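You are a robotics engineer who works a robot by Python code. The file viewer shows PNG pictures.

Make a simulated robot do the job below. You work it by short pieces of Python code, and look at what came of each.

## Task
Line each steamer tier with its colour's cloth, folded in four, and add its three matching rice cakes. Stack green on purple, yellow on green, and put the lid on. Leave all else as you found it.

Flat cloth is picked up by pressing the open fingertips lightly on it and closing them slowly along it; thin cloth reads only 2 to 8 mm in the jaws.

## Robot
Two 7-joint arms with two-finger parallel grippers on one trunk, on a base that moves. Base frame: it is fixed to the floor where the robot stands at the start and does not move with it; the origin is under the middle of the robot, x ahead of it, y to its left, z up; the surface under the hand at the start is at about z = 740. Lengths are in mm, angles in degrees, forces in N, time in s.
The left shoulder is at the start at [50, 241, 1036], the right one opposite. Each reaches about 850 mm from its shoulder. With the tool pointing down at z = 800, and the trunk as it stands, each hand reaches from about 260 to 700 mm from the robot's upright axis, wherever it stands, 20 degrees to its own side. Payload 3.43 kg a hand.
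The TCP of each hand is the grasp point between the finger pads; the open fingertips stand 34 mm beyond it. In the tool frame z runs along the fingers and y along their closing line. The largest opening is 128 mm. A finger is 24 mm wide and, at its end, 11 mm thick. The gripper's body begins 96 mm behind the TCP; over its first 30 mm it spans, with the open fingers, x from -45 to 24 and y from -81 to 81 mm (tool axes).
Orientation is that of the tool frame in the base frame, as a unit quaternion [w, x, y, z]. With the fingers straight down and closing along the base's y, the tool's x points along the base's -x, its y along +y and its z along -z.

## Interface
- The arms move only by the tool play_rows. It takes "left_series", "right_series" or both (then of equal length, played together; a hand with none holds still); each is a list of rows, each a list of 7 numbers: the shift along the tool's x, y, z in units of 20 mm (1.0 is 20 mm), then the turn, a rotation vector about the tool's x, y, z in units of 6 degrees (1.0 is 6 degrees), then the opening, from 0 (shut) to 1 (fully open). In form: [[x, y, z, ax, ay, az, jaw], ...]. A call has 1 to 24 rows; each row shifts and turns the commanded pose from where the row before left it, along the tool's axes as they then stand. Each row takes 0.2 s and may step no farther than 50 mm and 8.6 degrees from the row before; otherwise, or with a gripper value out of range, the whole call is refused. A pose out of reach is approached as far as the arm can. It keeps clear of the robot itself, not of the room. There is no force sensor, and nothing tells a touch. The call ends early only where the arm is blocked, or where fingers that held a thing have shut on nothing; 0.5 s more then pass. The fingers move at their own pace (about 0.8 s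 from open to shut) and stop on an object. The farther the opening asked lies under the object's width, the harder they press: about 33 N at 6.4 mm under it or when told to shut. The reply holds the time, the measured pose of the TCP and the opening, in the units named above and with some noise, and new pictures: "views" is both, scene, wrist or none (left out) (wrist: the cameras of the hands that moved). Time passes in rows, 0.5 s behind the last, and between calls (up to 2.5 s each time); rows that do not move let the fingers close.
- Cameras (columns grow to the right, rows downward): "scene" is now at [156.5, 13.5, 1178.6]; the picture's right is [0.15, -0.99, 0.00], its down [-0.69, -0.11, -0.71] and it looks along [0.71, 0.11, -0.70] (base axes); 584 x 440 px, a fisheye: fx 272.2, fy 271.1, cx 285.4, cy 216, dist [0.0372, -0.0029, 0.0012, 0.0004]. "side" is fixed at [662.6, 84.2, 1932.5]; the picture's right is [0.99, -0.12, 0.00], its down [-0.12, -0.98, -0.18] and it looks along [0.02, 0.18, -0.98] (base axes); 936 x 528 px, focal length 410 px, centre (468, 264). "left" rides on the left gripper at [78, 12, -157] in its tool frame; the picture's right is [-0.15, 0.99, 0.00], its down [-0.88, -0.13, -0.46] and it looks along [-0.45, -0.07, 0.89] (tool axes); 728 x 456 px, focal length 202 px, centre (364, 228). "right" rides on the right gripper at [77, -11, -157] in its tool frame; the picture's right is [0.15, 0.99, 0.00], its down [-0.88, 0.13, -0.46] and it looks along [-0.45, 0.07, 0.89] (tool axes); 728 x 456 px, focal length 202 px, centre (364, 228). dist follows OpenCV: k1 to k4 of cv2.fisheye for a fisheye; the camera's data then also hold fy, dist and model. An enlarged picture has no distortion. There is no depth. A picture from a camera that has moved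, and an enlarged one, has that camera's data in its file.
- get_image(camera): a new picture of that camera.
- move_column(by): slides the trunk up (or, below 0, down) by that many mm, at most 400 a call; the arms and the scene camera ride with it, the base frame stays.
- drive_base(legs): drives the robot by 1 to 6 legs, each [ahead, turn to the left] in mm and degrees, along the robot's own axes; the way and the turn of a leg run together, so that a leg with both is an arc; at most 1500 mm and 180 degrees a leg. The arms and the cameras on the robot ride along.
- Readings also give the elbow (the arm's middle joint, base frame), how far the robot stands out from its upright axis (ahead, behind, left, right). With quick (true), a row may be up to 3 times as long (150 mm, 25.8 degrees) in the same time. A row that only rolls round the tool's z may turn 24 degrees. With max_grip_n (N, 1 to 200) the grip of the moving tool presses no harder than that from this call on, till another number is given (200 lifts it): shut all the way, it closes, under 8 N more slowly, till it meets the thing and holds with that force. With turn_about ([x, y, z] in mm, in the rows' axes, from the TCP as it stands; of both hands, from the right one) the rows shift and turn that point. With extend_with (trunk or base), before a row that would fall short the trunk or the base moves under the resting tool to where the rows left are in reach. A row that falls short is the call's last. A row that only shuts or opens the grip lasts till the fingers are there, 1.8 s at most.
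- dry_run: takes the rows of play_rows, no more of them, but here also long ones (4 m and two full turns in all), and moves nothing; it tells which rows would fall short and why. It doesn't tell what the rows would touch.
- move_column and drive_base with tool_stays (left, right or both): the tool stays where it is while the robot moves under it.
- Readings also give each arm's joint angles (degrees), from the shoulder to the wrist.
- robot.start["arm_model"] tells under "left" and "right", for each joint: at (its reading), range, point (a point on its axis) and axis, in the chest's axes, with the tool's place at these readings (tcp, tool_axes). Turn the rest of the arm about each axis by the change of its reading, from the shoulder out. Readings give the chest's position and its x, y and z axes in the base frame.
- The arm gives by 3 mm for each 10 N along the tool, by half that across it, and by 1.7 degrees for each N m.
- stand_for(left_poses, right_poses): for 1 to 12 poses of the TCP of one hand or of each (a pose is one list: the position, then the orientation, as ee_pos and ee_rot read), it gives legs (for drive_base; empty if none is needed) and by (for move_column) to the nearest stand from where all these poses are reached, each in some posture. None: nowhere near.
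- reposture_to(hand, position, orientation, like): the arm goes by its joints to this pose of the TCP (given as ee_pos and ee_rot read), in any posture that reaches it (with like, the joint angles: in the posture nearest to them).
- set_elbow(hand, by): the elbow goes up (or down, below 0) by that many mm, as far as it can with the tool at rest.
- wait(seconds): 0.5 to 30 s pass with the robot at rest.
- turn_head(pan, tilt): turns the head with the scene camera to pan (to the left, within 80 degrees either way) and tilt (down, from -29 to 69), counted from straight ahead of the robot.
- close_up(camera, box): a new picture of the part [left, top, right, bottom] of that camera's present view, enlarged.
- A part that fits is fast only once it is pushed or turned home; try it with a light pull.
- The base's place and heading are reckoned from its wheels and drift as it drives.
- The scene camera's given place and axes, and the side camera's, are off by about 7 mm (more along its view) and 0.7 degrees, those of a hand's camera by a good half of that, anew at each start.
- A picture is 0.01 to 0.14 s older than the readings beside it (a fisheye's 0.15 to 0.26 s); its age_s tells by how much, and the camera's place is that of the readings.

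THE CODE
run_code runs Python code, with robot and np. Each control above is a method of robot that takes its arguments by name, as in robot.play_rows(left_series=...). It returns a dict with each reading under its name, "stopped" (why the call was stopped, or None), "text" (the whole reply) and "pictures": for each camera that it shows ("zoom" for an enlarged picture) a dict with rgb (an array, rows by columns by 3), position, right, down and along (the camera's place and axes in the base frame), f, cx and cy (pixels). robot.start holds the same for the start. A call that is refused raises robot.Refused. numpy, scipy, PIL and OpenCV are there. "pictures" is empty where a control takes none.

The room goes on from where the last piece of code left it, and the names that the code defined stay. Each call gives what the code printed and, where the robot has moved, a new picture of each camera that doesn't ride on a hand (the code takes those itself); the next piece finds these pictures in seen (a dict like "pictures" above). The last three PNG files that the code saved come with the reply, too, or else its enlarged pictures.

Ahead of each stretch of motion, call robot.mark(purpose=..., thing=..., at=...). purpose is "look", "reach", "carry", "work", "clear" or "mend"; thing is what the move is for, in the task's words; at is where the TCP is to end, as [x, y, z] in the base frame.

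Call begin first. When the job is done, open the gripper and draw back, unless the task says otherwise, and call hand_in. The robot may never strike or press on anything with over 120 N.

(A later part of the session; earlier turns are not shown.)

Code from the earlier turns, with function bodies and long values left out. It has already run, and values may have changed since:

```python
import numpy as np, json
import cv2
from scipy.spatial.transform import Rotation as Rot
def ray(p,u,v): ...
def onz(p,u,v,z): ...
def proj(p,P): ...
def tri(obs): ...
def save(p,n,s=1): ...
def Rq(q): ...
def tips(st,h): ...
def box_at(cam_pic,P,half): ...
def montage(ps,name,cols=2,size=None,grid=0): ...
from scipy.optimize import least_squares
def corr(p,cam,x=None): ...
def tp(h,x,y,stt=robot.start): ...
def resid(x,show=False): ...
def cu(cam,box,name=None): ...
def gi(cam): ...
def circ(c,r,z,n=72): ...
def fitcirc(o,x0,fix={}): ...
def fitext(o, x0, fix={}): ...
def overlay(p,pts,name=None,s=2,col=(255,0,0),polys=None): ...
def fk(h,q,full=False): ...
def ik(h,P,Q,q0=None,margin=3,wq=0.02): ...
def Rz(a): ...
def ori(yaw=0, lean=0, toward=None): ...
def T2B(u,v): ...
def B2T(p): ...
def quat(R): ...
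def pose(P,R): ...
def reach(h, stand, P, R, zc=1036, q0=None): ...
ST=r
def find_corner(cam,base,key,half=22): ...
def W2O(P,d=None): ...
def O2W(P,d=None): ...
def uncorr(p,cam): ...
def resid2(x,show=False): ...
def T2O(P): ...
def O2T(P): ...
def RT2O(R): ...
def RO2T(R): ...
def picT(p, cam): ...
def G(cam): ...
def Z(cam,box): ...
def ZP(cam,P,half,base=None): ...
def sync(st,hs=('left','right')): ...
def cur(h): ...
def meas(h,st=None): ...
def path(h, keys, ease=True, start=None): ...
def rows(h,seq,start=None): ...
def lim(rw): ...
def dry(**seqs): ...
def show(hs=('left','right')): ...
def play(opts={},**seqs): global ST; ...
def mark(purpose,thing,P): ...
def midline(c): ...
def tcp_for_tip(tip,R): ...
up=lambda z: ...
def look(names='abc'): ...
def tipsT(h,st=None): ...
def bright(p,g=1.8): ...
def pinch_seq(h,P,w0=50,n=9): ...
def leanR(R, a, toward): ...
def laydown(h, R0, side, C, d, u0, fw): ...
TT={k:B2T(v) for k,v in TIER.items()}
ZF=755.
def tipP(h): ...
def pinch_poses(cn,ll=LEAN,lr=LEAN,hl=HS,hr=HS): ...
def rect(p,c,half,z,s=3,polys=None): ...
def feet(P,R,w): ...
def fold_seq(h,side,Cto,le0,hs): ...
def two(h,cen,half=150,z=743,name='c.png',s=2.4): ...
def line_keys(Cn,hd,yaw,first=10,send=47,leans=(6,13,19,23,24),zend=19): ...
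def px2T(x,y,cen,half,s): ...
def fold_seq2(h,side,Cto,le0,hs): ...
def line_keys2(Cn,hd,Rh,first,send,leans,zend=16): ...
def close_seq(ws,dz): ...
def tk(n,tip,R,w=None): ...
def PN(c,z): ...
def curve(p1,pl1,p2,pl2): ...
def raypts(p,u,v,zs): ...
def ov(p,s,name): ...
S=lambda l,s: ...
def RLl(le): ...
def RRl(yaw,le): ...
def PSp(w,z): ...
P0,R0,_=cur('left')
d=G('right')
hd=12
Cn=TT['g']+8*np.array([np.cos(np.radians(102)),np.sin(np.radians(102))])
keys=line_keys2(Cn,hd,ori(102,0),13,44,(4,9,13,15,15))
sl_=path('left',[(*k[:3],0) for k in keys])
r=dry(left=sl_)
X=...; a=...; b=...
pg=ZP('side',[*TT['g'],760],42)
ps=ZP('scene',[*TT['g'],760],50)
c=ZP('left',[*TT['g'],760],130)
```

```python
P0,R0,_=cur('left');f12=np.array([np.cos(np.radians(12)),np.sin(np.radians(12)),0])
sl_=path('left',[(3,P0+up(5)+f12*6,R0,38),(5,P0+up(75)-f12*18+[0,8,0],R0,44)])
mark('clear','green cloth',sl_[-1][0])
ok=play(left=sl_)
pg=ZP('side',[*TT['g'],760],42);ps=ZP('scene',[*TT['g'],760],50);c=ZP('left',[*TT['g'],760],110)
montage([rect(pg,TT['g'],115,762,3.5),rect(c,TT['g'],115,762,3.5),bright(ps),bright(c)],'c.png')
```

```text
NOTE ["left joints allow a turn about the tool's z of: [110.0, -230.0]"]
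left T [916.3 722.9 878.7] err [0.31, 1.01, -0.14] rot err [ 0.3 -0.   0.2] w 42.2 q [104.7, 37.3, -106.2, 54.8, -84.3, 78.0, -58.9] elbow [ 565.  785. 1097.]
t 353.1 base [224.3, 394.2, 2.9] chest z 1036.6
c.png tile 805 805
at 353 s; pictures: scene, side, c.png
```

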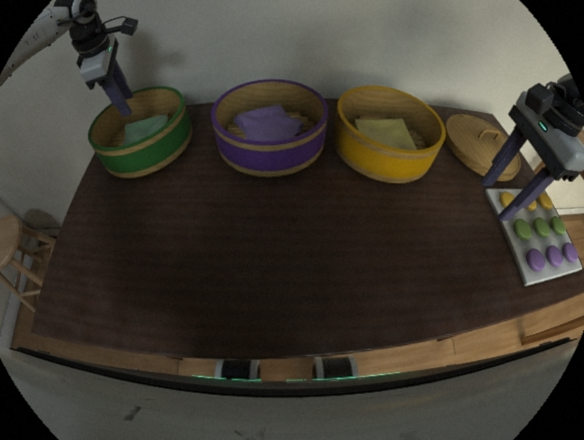

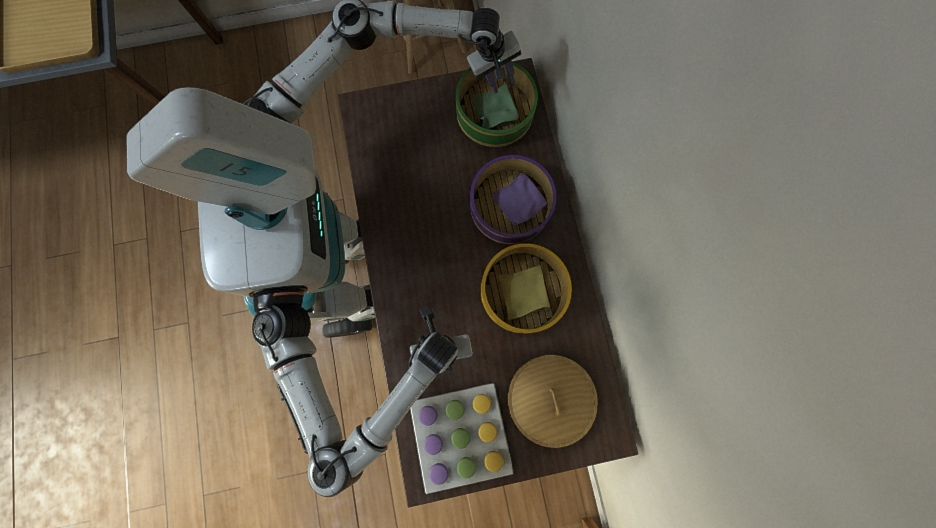

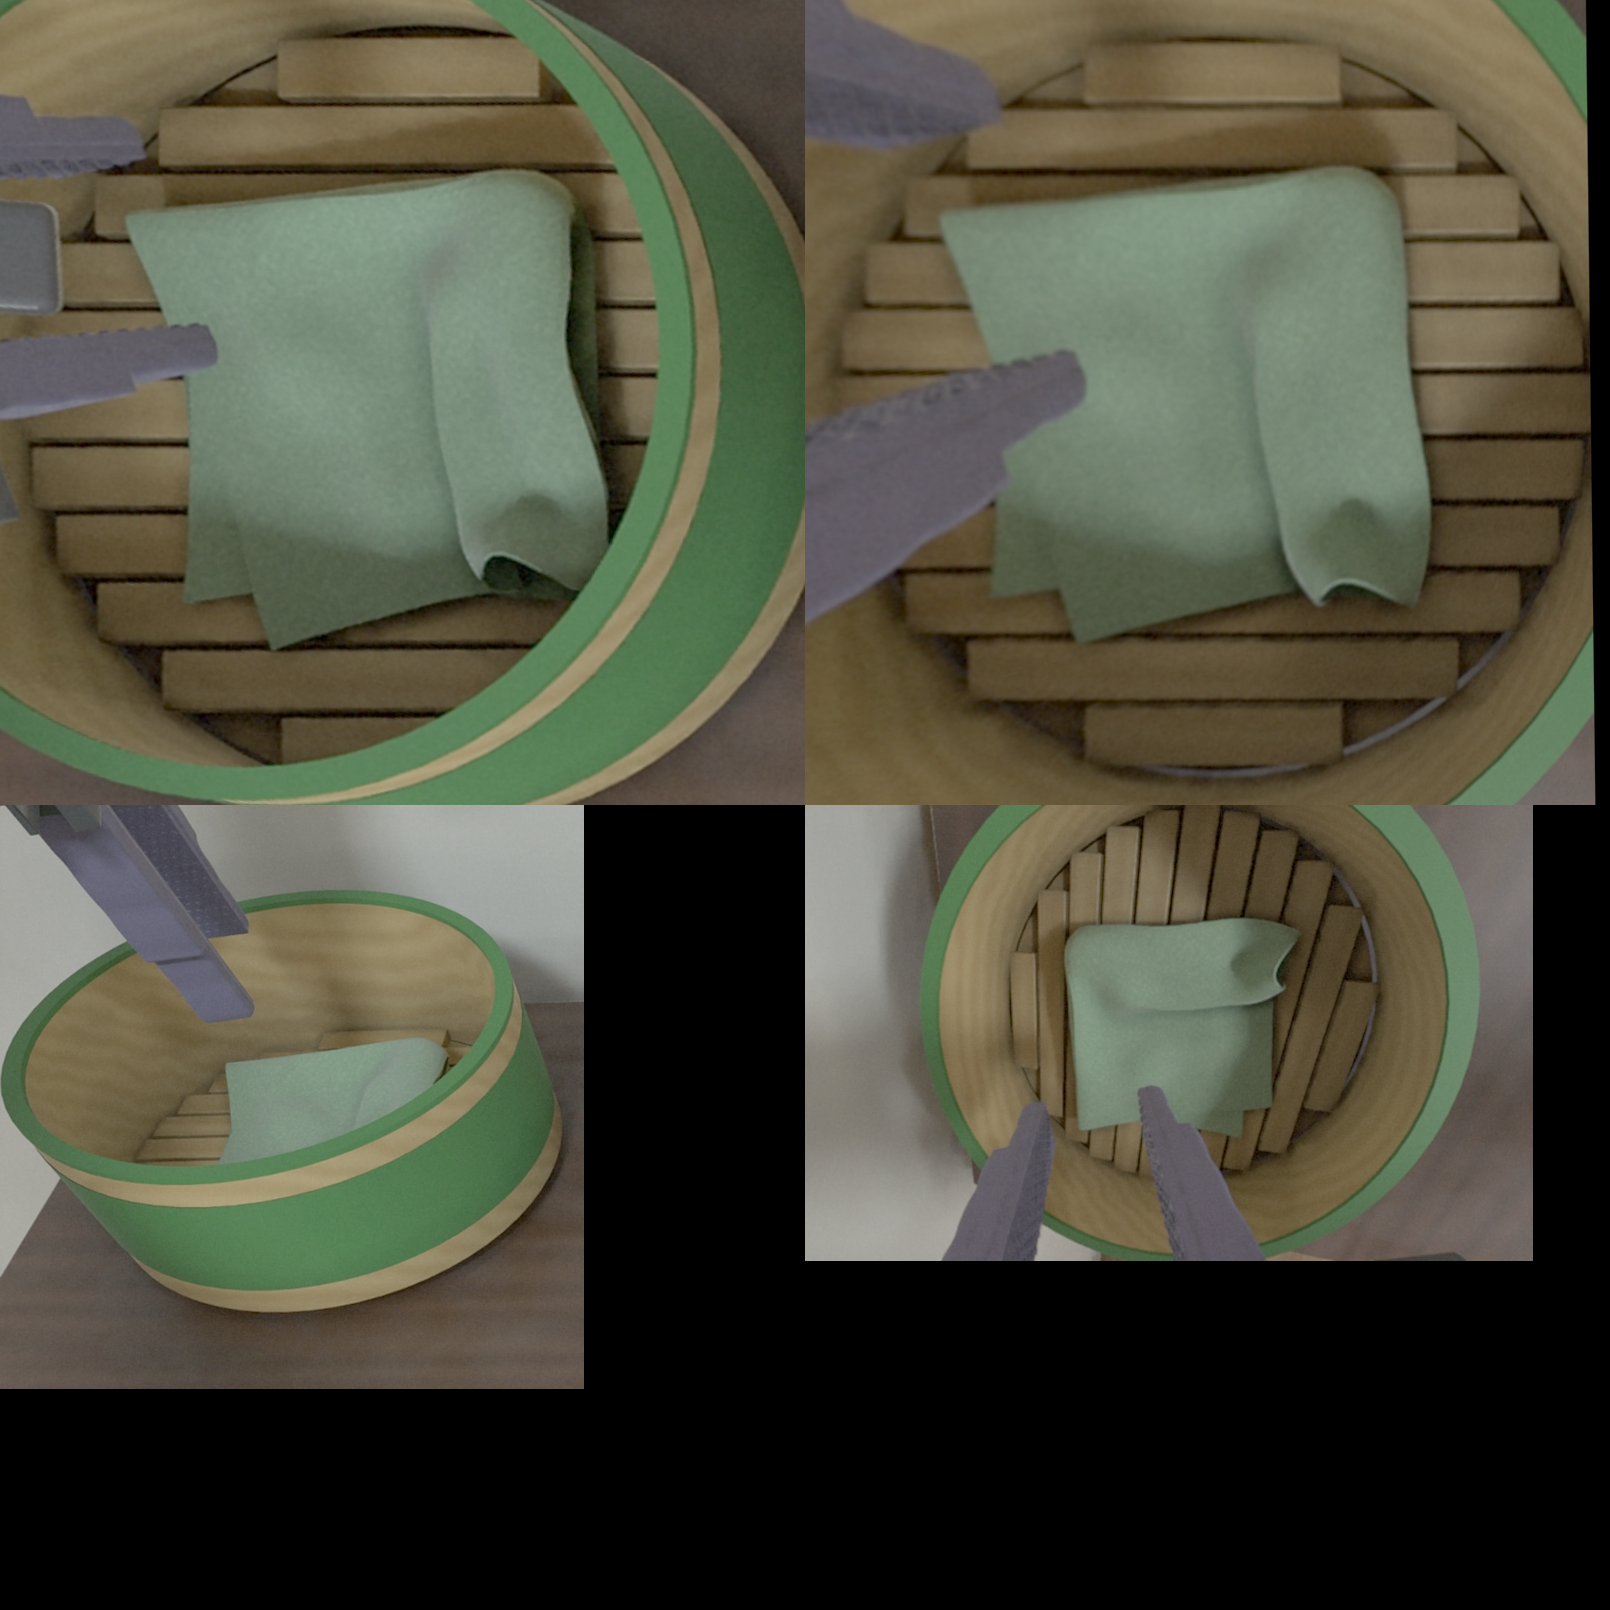

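```python
print(ST['text'])
a=ZP('side',[600,-220,760],48);b=ZP('scene',[600,-220,760],60)
cen=[600,-220]
montage([rect(a,cen,130,769,3.2),rect(b,cen,130,769,3.2)],'c.png')
```

```text
time_s: 353.1
left_ee_pos: [858.6, 793.3, 878.7]
left_ee_rot: [-0.107, 0.799, -0.587, 0.076]
left_grip_width: 42.2
left_joint angles: [104.7, 37.3, -106.2, 54.8, -84.3, 78.0, -58.9]
left_elbow: [503.0, 823.0, 1097.0]
right_ee_pos: [618.5, 64.8, 890.3]
right_ee_rot: [-0.001, 0.676, 0.737, 0.0]
right_grip_width: 61.1
right_joint angles: [111.3, 74.1, -96.9, 115.9, -78.7, 99.7, -49.7]
right_elbow: [397.0, -131.0, 1072.0]
left joints allow a turn about the tool's z of: [110.0, -230.0]
trunk travel left (down, up): [-207.0, 194.0]
robot x, y, heading: [224.3, 394.2, 2.9]
stands out: [700.0, 280.0, 480.0, 600.0]
chest position: [223.3, 394.6, 1036.6]
chest axes: [[0.9988, 0.0495, -0.0001], [-0.0495, 0.9988, 0.0], [0.0001, 0.0, 1.0]]
head pan, tilt: [0.1, 58.0]
c.png tile 832 832
at 353 s; pictures: c.png
```

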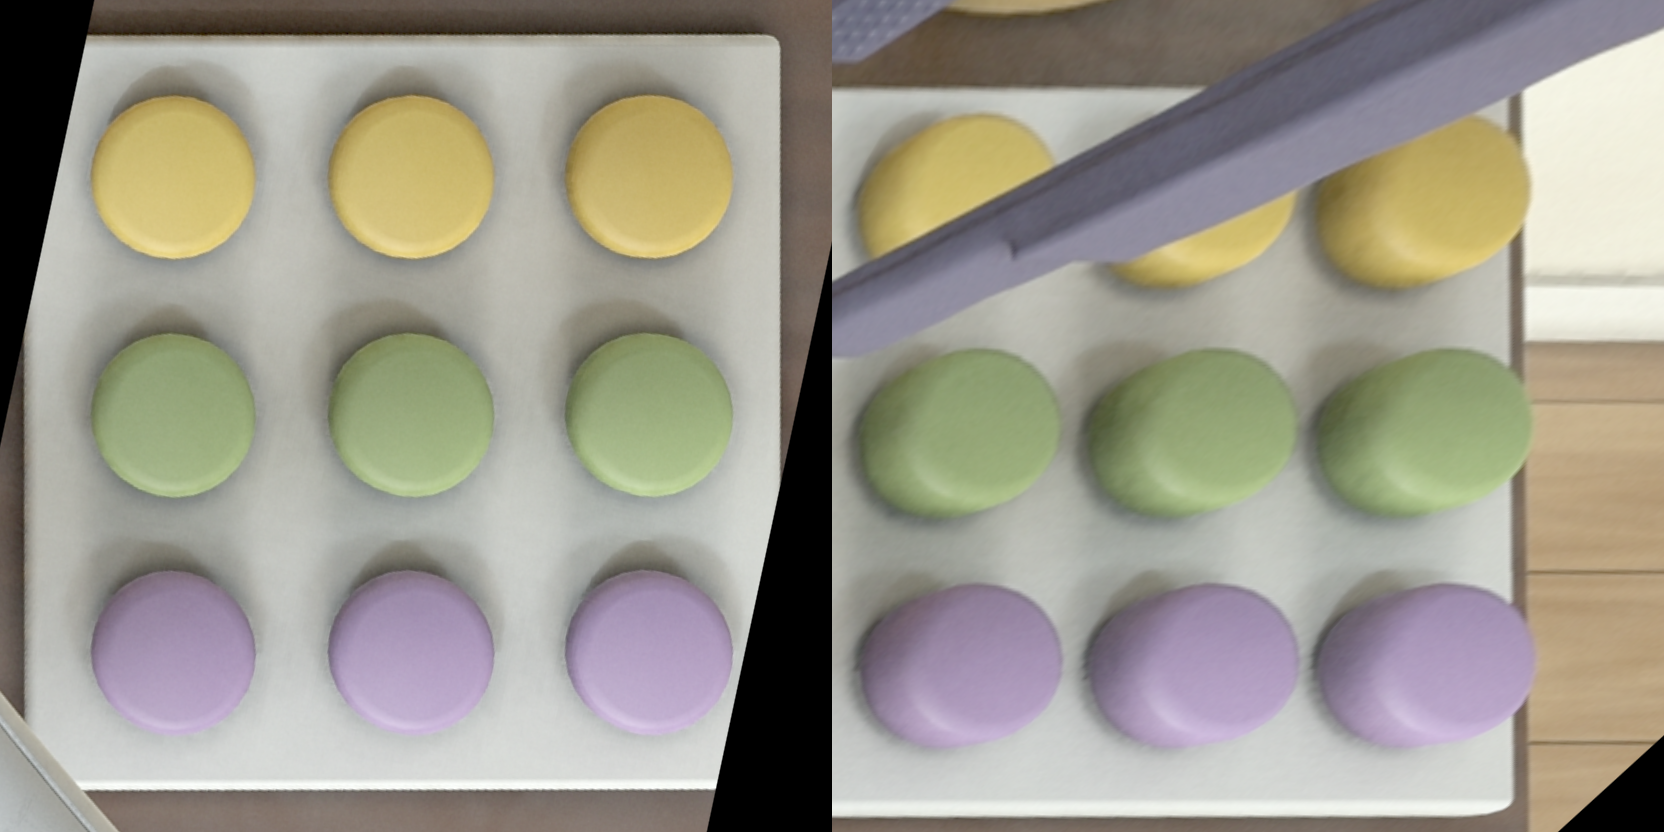

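```python
CK={c:[np.array([u,v]) for v in(-145.9,-220.8,-295.8)] for c,u in(('y',674.8),('g',599.7),('p',524.9))}
def hv(h): return np.array([np.cos(np.radians(h)),np.sin(np.radians(h))])
def Rc(hd,le): return ori(hd+180,le,hd)
for st in ((248,383,22),(248,383,27),(248,383,32)):
    sh=np.array(st[:2])+Rz(st[2])[:2,:2]@[50,-241];print('stand',st,'shoulder',sh.round())
    hd=np.degrees(np.arctan2(*(TT['g']-sh)[::-1]))
    for nm,off in(('far',hv(hd)*30),('nl',-hv(hd)*18+hv(hd+90)*36)):
        for le in(15,20,25,30,35):
            R=Rc(hd,le);a=reach('right',st,tcp_for_tip([*(TT['g']+off),770],R),R,q0=[90,0,-90,50,-90,70,90]);b=reach('right',st,tcp_for_tip([*(TT['g']+off-hv(hd)*40),860],R),R,q0=a[0])
            if a[2]<597: print(nm,round(hd),le,a,b[1:]);break
    for c,i,le in(('g',2,25),('g',0,25),('p',2,0),('y',2,0)):
        R=Rc(-45,le);print(c,i,reach('right',st,tcp_for_tip([*CK[c][i],752],R),R,q0=[90,90,-90,90,-90,80,90]))
    R=Rc(-40,0);print('lid',reach('right',st,[864,-176,810],R,q0=[90,60,-90,50,-90,80,90]))
def poseO(P,R):
    q=Rot.from_matrix(RT2O(R)).as_quat();return [*T2O(P).tolist(),q[3],q[0],q[1],q[2]]
ps=[poseO(tcp_for_tip([*(TT['g']+hv(46)*30),770],Rc(46,30)),Rc(46,30)),poseO(tcp_for_tip([*CK['g'][2],752],Rc(-45,30)),Rc(-45,30)),poseO(tcp_for_tip([*CK['p'][2],752],Rc(-45,0)),Rc(-45,0))]
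r=robot.stand_for(right_poses=ps);print(r['text'])
```

```text
stand (248, 383, 22) shoulder [385. 178.]
nl 45 30 (array([  86.,   -7.,  -88.,   41., -108.,   61.,   28.]), np.float64(0.0), 585) (np.float64(0.0), 547)
g 2 (array([ 106.,  144.,  -96.,  101., -112.,   74.,   25.]), np.float64(0.0), 417)
g 0 (array([  52.,  144.,  -92.,  133., -114.,   40.,   75.]), np.float64(0.6), 281)
p 2 (array([ 83., 134., -94.,  80., -84.,  83.,  12.]), np.float64(0.0), 494)
y 2 (array([ 87., 108., -92.,  57., -86.,  86.,  15.]), np.float64(0.0), 556)
lid (array([ 92.,  75., -91.,  33., -91.,  91.,  20.]), np.float64(0.0), 596)
stand (248, 383, 27) shoulder [402. 191.]
far 46 35 (array([  85.,   -1.,  -87.,   37., -108.,   54.,   23.]), np.float64(0.0), 591) (np.float64(0.0), 552)
nl 46 25 (array([  88.,   -2.,  -90.,   42., -103.,   66.,   27.]), np.float64(0.0), 584) (np.float64(0.0), 548)
g 2 (array([  33.,  139., -106.,  100.,  -34.,   14.,   -4.]), np.float64(0.0), 424)
g 0 (array([  15.,  144.,  -94.,  131., -161.,   12.,  137.]), np.float64(13.9), 284)
p 2 (array([ 83., 140., -95.,  77., -82.,  82.,   8.]), np.float64(0.0), 502)
y 2 (array([ 86., 115., -93.,  56., -85.,  86.,  13.]), np.float64(0.0), 558)
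lid (array([ 92.,  84., -90.,  38., -92.,  92.,  21.]), np.float64(0.0), 590)
stand (248, 383, 32) shoulder [418. 205.]
far 46 30 (array([  86.,    5.,  -89.,   39., -104.,   60.,   23.]), np.float64(0.0), 589) (np.float64(0.0), 551)
nl 46 20 (array([ 89.,   3., -91.,  42., -98.,  71.,  26.]), np.float64(0.0), 584) (np.float64(0.0), 549)
g 2 (array([  42.,  144., -114.,   97.,  -37.,   17.,   -5.]), np.float64(0.0), 434)
g 0 (array([  -6.,  144., -102.,  131.,  -66.,  -23.,   48.]), np.float64(0.2), 291)
p 2 (array([  72.,  144., -103.,   74.,  -68.,   72.,    1.]), np.float64(0.0), 512)
y 2 (array([ 87., 121., -94.,  53., -85.,  86.,   9.]), np.float64(0.0), 563)
lid (array([ 91.,  92., -88.,  40., -92.,  92.,  20.]), np.float64(0.0), 587)
legs: [[0.0, -90.0], [225.0, 0.0], [0.0, 180.0]]
by: -100.0
at 353 s; pictures: scene, side
```

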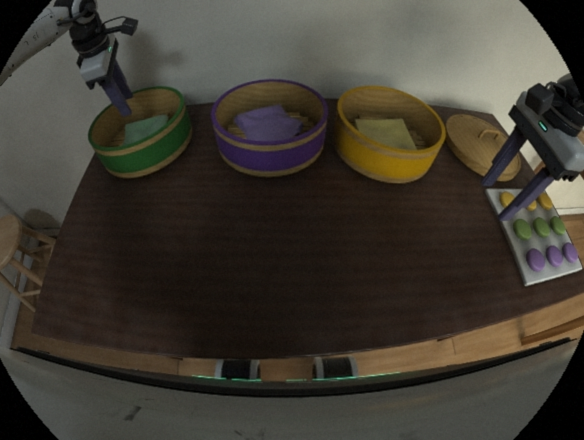

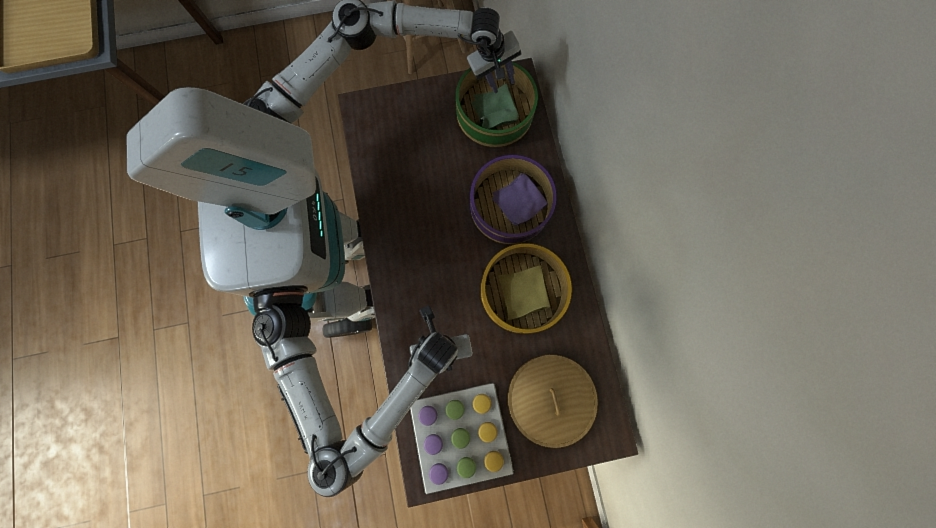

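```python
def tri3(c,hd,a=26,b=-23,s=36): return [c+hv(hd)*a,c+hv(hd)*b+hv(hd+90)*s,c+hv(hd)*b-hv(hd+90)*s]
PLc={'y':tri3(np.array([855.,133]),0),'p':tri3(np.array([897.,399]),25),'g':tri3(np.array([901.,701]),46)}
ims=[]
for c in 'ypg':
    a=ZP('side',[*TT[c],760],46)
    ims.append(rect(a,TT[c],125,764,2.8,[circ(p,26,0) for p in PLc[c]]+[circ(TT[c],111.5,0)]))
b=ZP('scene',[*TT['p'],770],55);ims.append(bright(b))
montage(ims,'c.png')
```

```text
c.png tile 700 700
at 353 s; pictures: c.png
```

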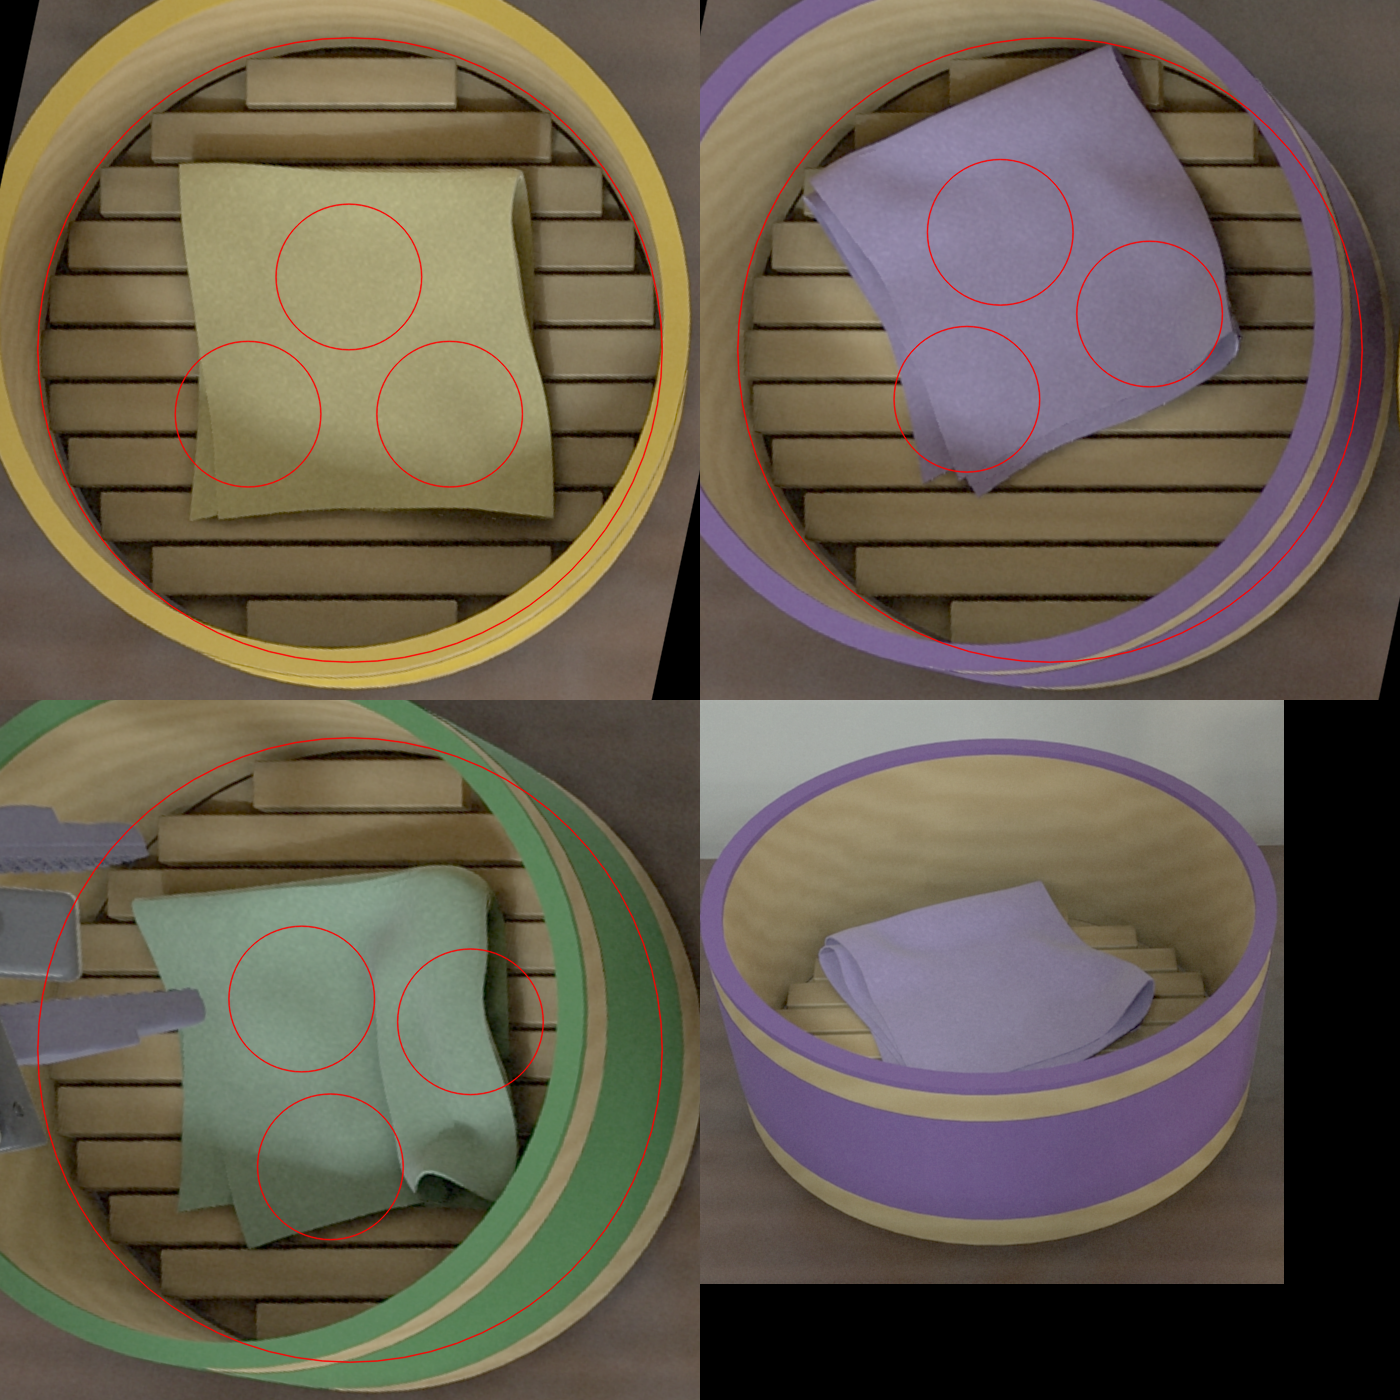

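```python
def flow(h,tips,R1=None,w=None,start=None,vmax=42,acc=7,v0=5,v1=3,rad=70,rot=(.08,.88),wspan=(.1,.7),nmin=0):
    # fingertip path through rounded corners; the turn and the opening are blended in on the way
    P,R0,w0=start or cur(h);R1=R0 if R1 is None else R1;w=w0 if w is None else w
    pts=[P+34*R0[:,2]]+[np.array(t,float) for t in tips];out=[pts[0]]
    for i in range(1,len(pts)-1):
        a,b,c=pts[i-1:i+2];la,lc=np.linalg.norm(b-a),np.linalg.norm(c-b);r=rad[i-1] if np.ndim(rad) else rad
        ra=min(r,la*(.8 if i==1 else .5));rc=min(2.2*r,lc*.5) if i==1 else min(r,lc*(.8 if i==len(pts)-2 else .5))
        if i==len(pts)-2 and i>1: ra=min(2.2*r,la*.5)
        A=b+(a-b)/la*ra;C=b+(c-b)/lc*rc;t=np.linspace(0,1,40)[:,None];out+=list((1-t)**2*A+2*t*(1-t)*b+t*t*C)
    out=np.array(out+[pts[-1]]);s=np.r_[0,np.cumsum(np.linalg.norm(np.diff(out,axis=0),axis=1)+1e-9)];L=s[-1]
    ss=np.linspace(0,L,max(20,int(L/2)));q=np.stack([np.interp(ss,s,out[:,i]) for i in range(3)],1);ds=ss[1]
    from scipy.ndimage import gaussian_filter1d as gf
    k=np.linalg.norm(gf(np.gradient(np.gradient(q,ds,axis=0),ds,axis=0),4,axis=0),axis=1)
    v=np.minimum(vmax,np.sqrt(14/np.maximum(k,1e-6)));v[0]=v0;v[-1]=v1
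    for i in range(1,len(v)): v[i]=min(v[i],np.sqrt(v[i-1]**2+2*acc*ds))
    for i in range(len(v)-2,-1,-1): v[i]=min(v[i],np.sqrt(v[i+1]**2+2*acc*ds))
    T=np.r_[0,np.cumsum(ds/((v[1:]+v[:-1])/2))];rv=Rot.from_matrix(R0.T@R1).as_rotvec()
    n=max(nmin,int(np.ceil(T[-1])))
    while True:
        t=np.arange(1,n+1)/n;si=np.interp(t*T[-1],T,ss);p=np.stack([np.interp(si,ss,q[:,i]) for i in range(3)],1)
        x=np.clip((t-rot[0])/(rot[1]-rot[0]),0,1);x=.55*x+.45*x*x*(3-2*x)
        Rs=[R0@Rot.from_rotvec(rv*xi).as_matrix() for xi in x];ws=w0+(w-w0)*np.clip((t-wspan[0])/(wspan[1]-wspan[0]),0,1)
        seq=[(tcp_for_tip(p[i],Rs[i]),Rs[i],ws[i]) for i in range(n)]
        l=lim(rows(h,seq,start=[T2O(P),RT2O(R0),w0])[0])
        if l[0]<48 and l[1]<8.4: return seq
        n+=1
def pad(a,b):
    n=max(len(a),len(b));return a+[a[-1]]*(n-len(a)),b+[b[-1]]*(n-len(b))
Ry=Rc(-45,4);Ryp=Rc(0,4)
sr_=flow('right',[[650,-100,850],[*CK['y'][0],800]],Ry,64,rot=(0,1))
RLp=ori(90,5,-90)
sl_=flow('left',[[880,722,905],[560,730,880]],RLp,50,nmin=len(sr_))
sl_,sr_=pad(sl_,sr_);print(len(sr_))
r=dry(left=sl_,right=sr_)
mark('reach','yellow rice cake',tcp_for_tip([*CK['y'][0],752],Ry))
if 'every row is in reach' in r['text']:
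    ok=play(left=sl_,right=sr_)
    d=G('right');c=G('left')
    montage([rect(d,[640,-190],110,766,3.6,[circ(p,25.7,0) for k in CK for p in CK[k]]),bright(d),bright(c)],'c.png')
```

```text
20
left 20 rows, max step (np.float64(28.7), np.float64(1.5))
right 20 rows, max step (np.float64(17.0), np.float64(8.3))
every row is in reach
NOTE ["left joints allow a turn about the tool's z of: [120.0, -210.0]", "right joints allow a turn about the tool's z of: [110.0, -220.0]"]
left T [560.7 733.4 914.2] err [0.7, 0.48, 0.33] rot err [ 0.2 -0.2 -0.1] w 48.3 q [125.3, 89.4, -100.6, 127.4, -70.6, 105.7, -45.9] elbow [ 341.  931. 1046.]
right T [ 673.6 -144.9  833.9] err [0.5, -0.64, -0.02] rot err [ 0.3  0.1 -0.1] w 64.2 q [107.3, 76.5, -105.0, 87.9, -89.0, 89.7, 53.7] elbow [ 363. -159. 1058.]
t 357.5 base [224.3, 394.2, 2.9] chest z 1035.5
c.png tile 792 792
at 358 s; pictures: scene, side, c.png
```

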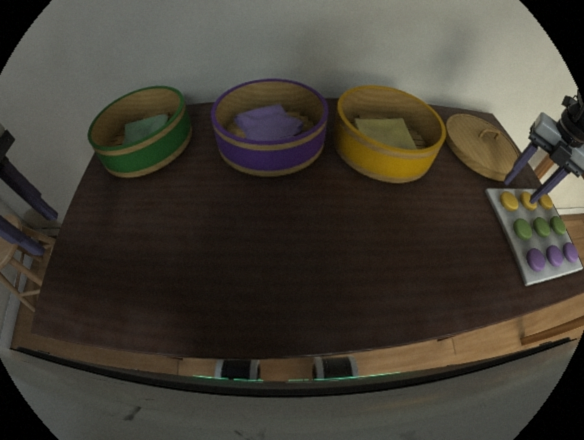

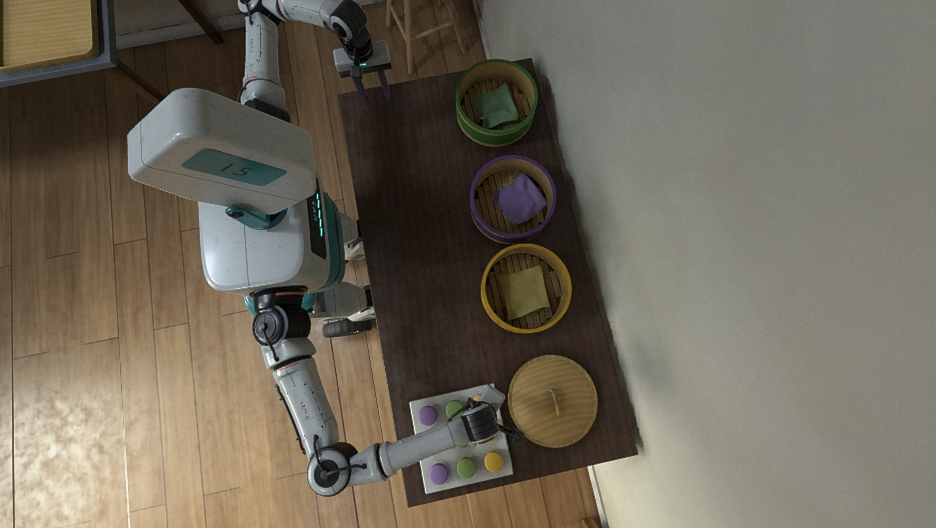

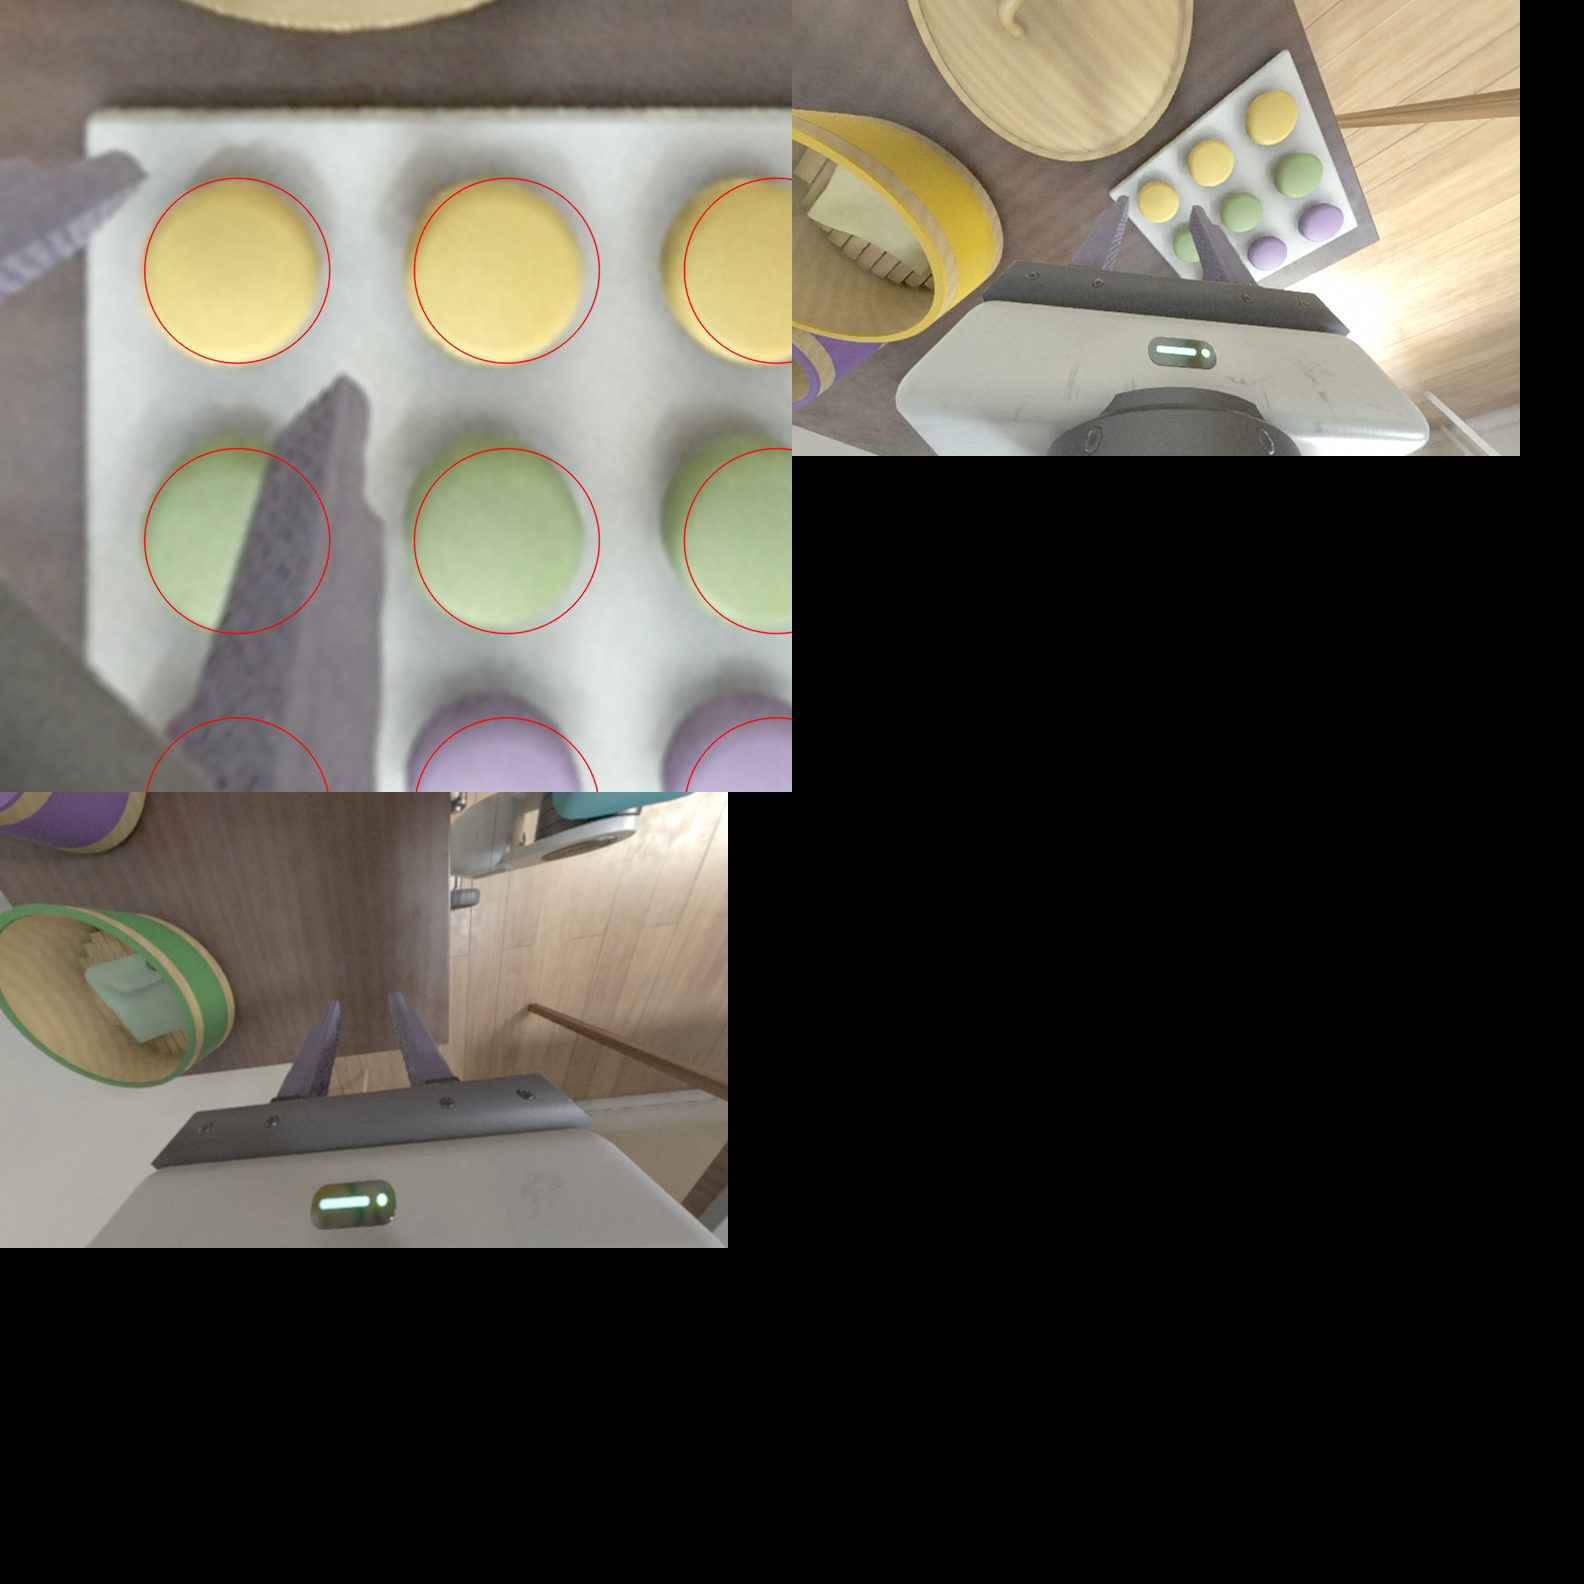

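```python
def cake_pts(c,r,z0,z1,e=5.):
    prof=[(r-e+e*np.sin(t),z0+e-e*np.cos(t)) for t in np.linspace(0,np.pi/2,4)]+[(r-e+e*np.cos(t),z1-e+e*np.sin(t)) for t in np.linspace(0,np.pi/2,4)]
    return np.vstack([circ(c,a,z,48) for a,z in prof])
def cake_mask(p,c,z=758,r=34):
    hsv=cv2.cvtColor(cv2.GaussianBlur(p['rgb'],(0,0),1.2),cv2.COLOR_RGB2LAB).astype(float);ch=np.hypot(hsv[...,1]-128,hsv[...,2]-128)
    uv=proj(p,np.vstack([circ(c,r,z-10),circ(c,r,z+10)]));roi=np.zeros(ch.shape,np.uint8);cv2.fillConvexPoly(roi,cv2.convexHull(uv.astype(np.float32)).astype(np.int32),1)
    cu_,cv_=proj(p,[*c,z+8])[0].astype(int);ref=hsv[cv_-2:cv_+3,cu_-2:cu_+3,1:].mean((0,1))
    ring=(roi>0)&(cv2.erode(roi,np.ones((7,7)))==0);bg=np.median(hsv[ring][:,1:],0);dv=ref-bg
    t=(hsv[...,1:]-bg)@dv/(dv@dv);m=((t>.45)&(roi>0)).astype(np.uint8);n,lab=cv2.connectedComponents(m);return lab==lab[cv_,cu_]
DIRS=np.stack([np.cos(np.linspace(0,2*np.pi,24,endpoint=False)),np.sin(np.linspace(0,2*np.pi,24,endpoint=False))],1)
def supp(m): y,x=np.nonzero(m);return (np.stack([x+.5,y+.5],1)@DIRS.T).max(0)+.4
def cake_res(p,s,c,r,z0,z1): return ((proj(p,cake_pts(c,r,z0,z1))@DIRS.T).max(0)-s)/p['f']*np.linalg.norm(p['position']-[*c,758])
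obs=[]
for k,i in(('y',0),('y',1),('y',2),('g',1),('g',2),('p',1),('p',2)):
    p=ZP('right',[*CK[k][i],758],40);obs.append((k,i,p,supp(cake_mask(p,CK[k][i]))))
def f(x):
    return np.concatenate([cake_res(p,s,CK[k][i]+x[:2],*x[2:]) for k,i,p,s in obs])
s=least_squares(f,[0,2,25.5,747,768],loss='soft_l1',f_scale=.5);print(s.x,np.abs(s.fun).mean())
for k,i,p,sp in obs:
    q=least_squares(lambda x:cake_res(p,sp,CK[k][i]+x,*s.x[2:]),[0,0],loss='soft_l1',f_scale=.5);print(k,i,q.x,np.abs(q.fun).mean())
montage([overlay(p,None,s=1,polys=[circ(CK[k][i]+s.x[:2],s.x[2],z) for z in(s.x[3]+5,s.x[4]-5)]) for k,i,p,_ in obs[:6]],'c.png',cols=3)
```

```text
[ -1.8   2.9  25.7 751.5 765.1] 0.3695474224160786
y 0 [-2.   2.9] 0.16972597841908388
y 1 [-1.9  2.8] 0.1397257333127151
y 2 [-1.6  3.2] 0.19823231905775837
g 1 [-1.5  2.8] 0.2553961770863606
g 2 [-1.3  3. ] 0.24841028659735806
p 1 [-2.1  2.7] 0.20946790533473544
p 2 [-2.5  2.8] 0.9124701933660616
c.png tile 728 456
at 358 s; pictures: none, as the robot has not moved
```

```python
for k in CK: CK[k]=[p+[-1.8,2.9] for p in CK[k]]
def lean_of(R): return np.degrees(np.arccos(-R[2,2]))
def grasp_tip(c,R,z=758.):
    # the finger's axis passes the cake's middle; its lower corner stays 3.5 mm above the tray
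    le=np.radians(lean_of(R));zt=750.5+12*np.sin(le);d=max((z-zt)/np.cos(le),0);fw=R[:2,2]/max(np.linalg.norm(R[:2,2]),1e-9)
    return np.array([*(c+fw*(d*np.sin(le)+4*np.sin(le))),zt])
def grip(h,n=12,w=38):
    P,R,_=cur(h);play(opts=dict(max_grip_n=n),**{h:[(P,R,w)]});return meas(h)[2]
t=grasp_tip(CK['y'][0],Ry)
ok=play(right=flow('right',[t],Ry,64))
print(grip('right'))
c=ZP('right',tipP('right'),70);a=ZP('scene',tipP('right'),25)
montage([bright(c),bright(a)],'c.png')
```

```text
NOTE ["right joints allow a turn about the tool's z of: [110.0, -220.0]"]
right T [ 672.1 -142.   787.1] err [0.22, -0.16, 1.85] rot err [ 0.1  0.  -0. ] w 64.2 q [101.7, 76.8, -106.6, 89.0, -90.3, 82.6, 54.6] elbow [ 363. -159. 1048.]
t 358.8 base [224.3, 394.2, 2.9] chest z 1035.6
NOTE ["right joints allow a turn about the tool's z of: [110.0, -220.0]"]
right T [ 672.5 -141.9  787.1] err [0.64, -0.0, 1.85] rot err [0.  0.1 0.1] w 49.4 q [101.6, 76.8, -106.5, 89.0, -90.4, 82.7, 54.7] elbow [ 364. -160. 1048.]
t 360.9 base [224.3, 394.2, 2.9] chest z 1035.5
49.4
c.png tile 728 584
at 361 s; pictures: scene, side, c.png
```

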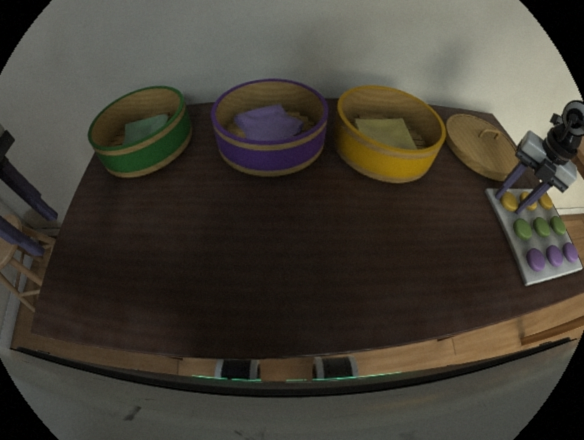

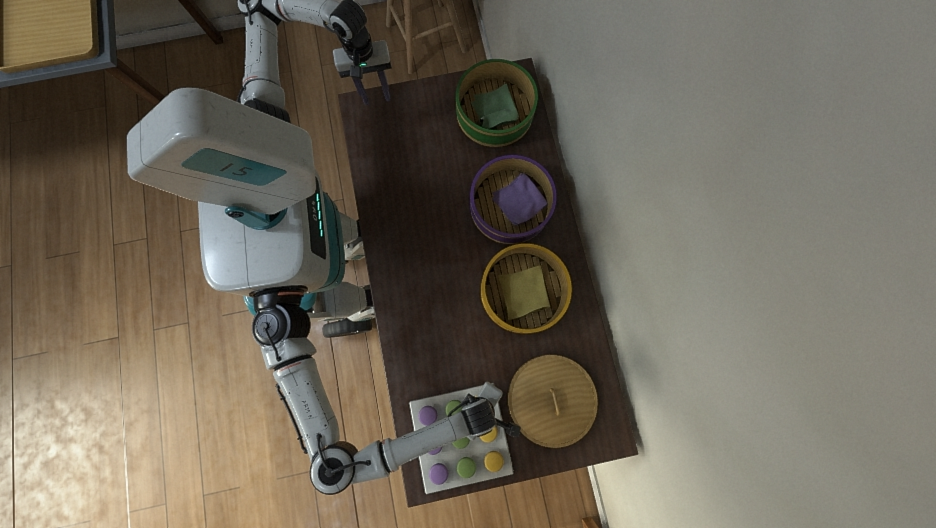

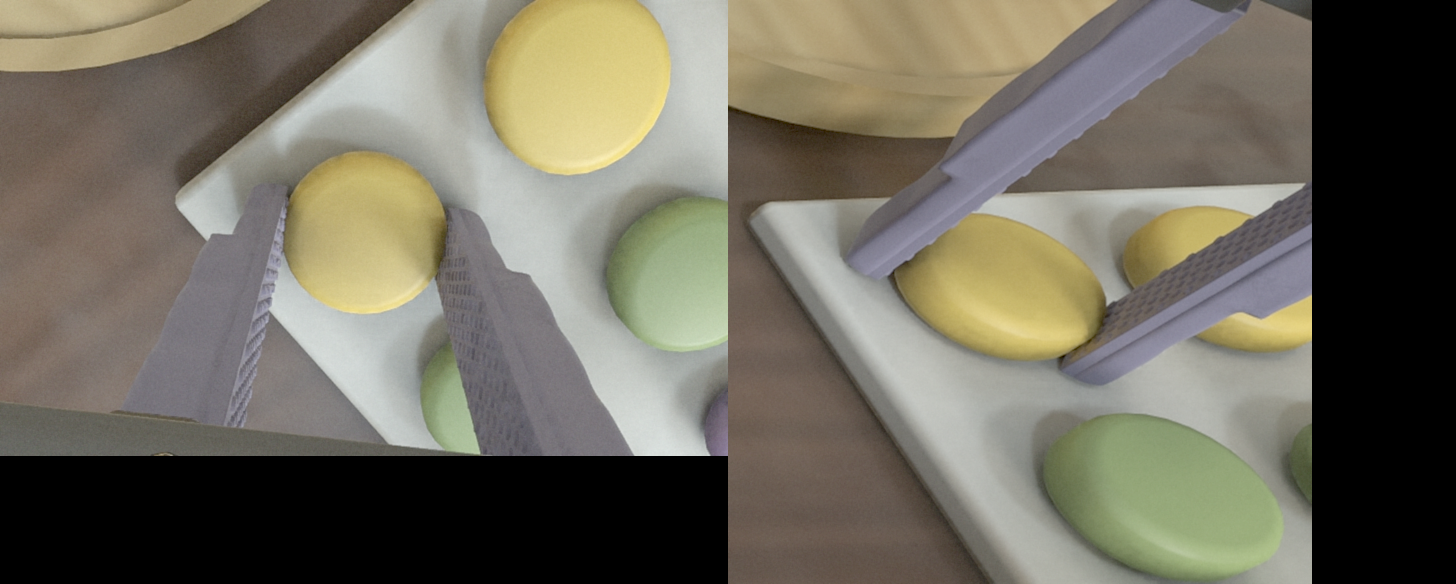

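```python
def grasp_tip(c,R,z=760.):
    le=np.radians(lean_of(R));zt=754+12*np.sin(le);d=max((z-zt)/np.cos(le),0);fw=R[:2,2]/max(np.linalg.norm(R[:2,2]),1e-9)
    return np.array([*(c+fw*(d*np.sin(le)+4*np.sin(le))),zt])
PLc['y']=tri3(np.array([857.,126.5]),0)
def carry_seq(pl,R,dz=11.,via=None,zc=872,back=0):
    t0=cur('right');t0=t0[0]+34*t0[1][:,2];t1=grasp_tip(pl,R)+up(dz);bk=-R[:,2]*[1,1,0]/max(np.linalg.norm(R[:2,2]),1e-9)*back
    d=(t1-t0)*[1,1,0];d/=np.linalg.norm(d)
    return flow('right',[t0+up(zc-t0[2])+d*35,*(via or []),t1+up(zc-t1[2])+bk,t1],R,rad=60,v1=2.5,rot=(.12,.8))
sr_=carry_seq(PLc['y'][0],Ryp,dz=9.5)
tp=np.array([p+34*R[:,2] for p,R,w in sr_]);print(np.c_[tp,np.linalg.norm(tp[:,:2]-TT['y'],axis=1)].round())
r=dry(right=sr_)
mark('carry','yellow rice cake',sr_[-1][0])
```

```text
[[ 675. -142.  759.  328.]
 [ 677. -139.  773.  324.]
 [ 681. -134.  793.  318.]
 [ 686. -128.  820.  310.]
 [ 696. -114.  842.  294.]
 [ 714.  -91.  858.  265.]
 [ 738.  -61.  868.  227.]
 [ 762.  -29.  872.  187.]
 [ 787.    2.  872.  147.]
 [ 812.   34.  872.  107.]
 [ 837.   66.  869.   69.]
 [ 858.   94.  860.   39.]
 [ 874.  115.  846.   27.]
 [ 883.  125.  825.   29.]
 [ 884.  126.  801.   29.]
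 [ 884.  126.  782.   29.]
 [ 884.  126.  770.   29.]
 [ 884.  126.  764.   29.]]
right 18 rows, max step (np.float64(40.3), np.float64(4.5))
every row is in reach
at 361 s; pictures: scene, side
```

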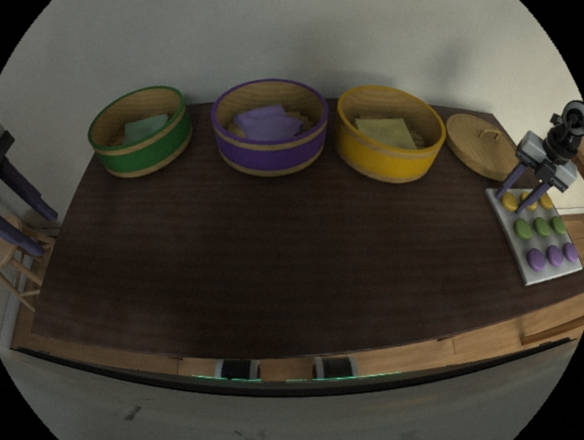

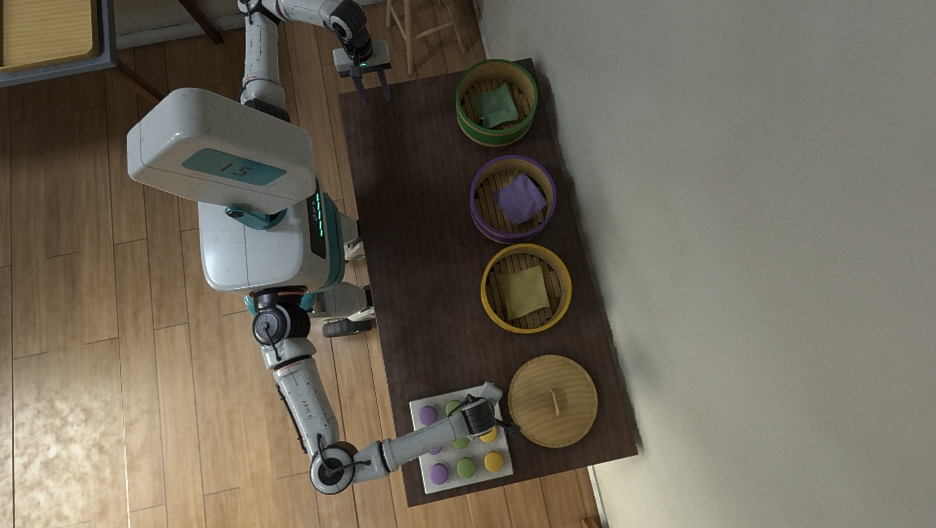

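```python
ok=play(right=sr_)
c=ZP('right',tipP('right'),120);a=ZP('scene',[*TT['y'],780],55)
montage([bright(c),bright(a)],'c.png')
```

```text
NOTE ["right joints allow a turn about the tool's z of: [150.0, -190.0]"]
right T [881.1 125.8 798. ] err [-0.12, -0.72, -0.25] rot err [ 0. -0.  0.] w 49.4 q [93.1, 21.3, -98.6, 45.6, -84.2, 82.9, 21.6] elbow [ 578.   35. 1048.]
t 364.9 base [224.3, 394.2, 2.9] chest z 1035.6
c.png tile 728 584
at 365 s; pictures: scene, side, c.png
```

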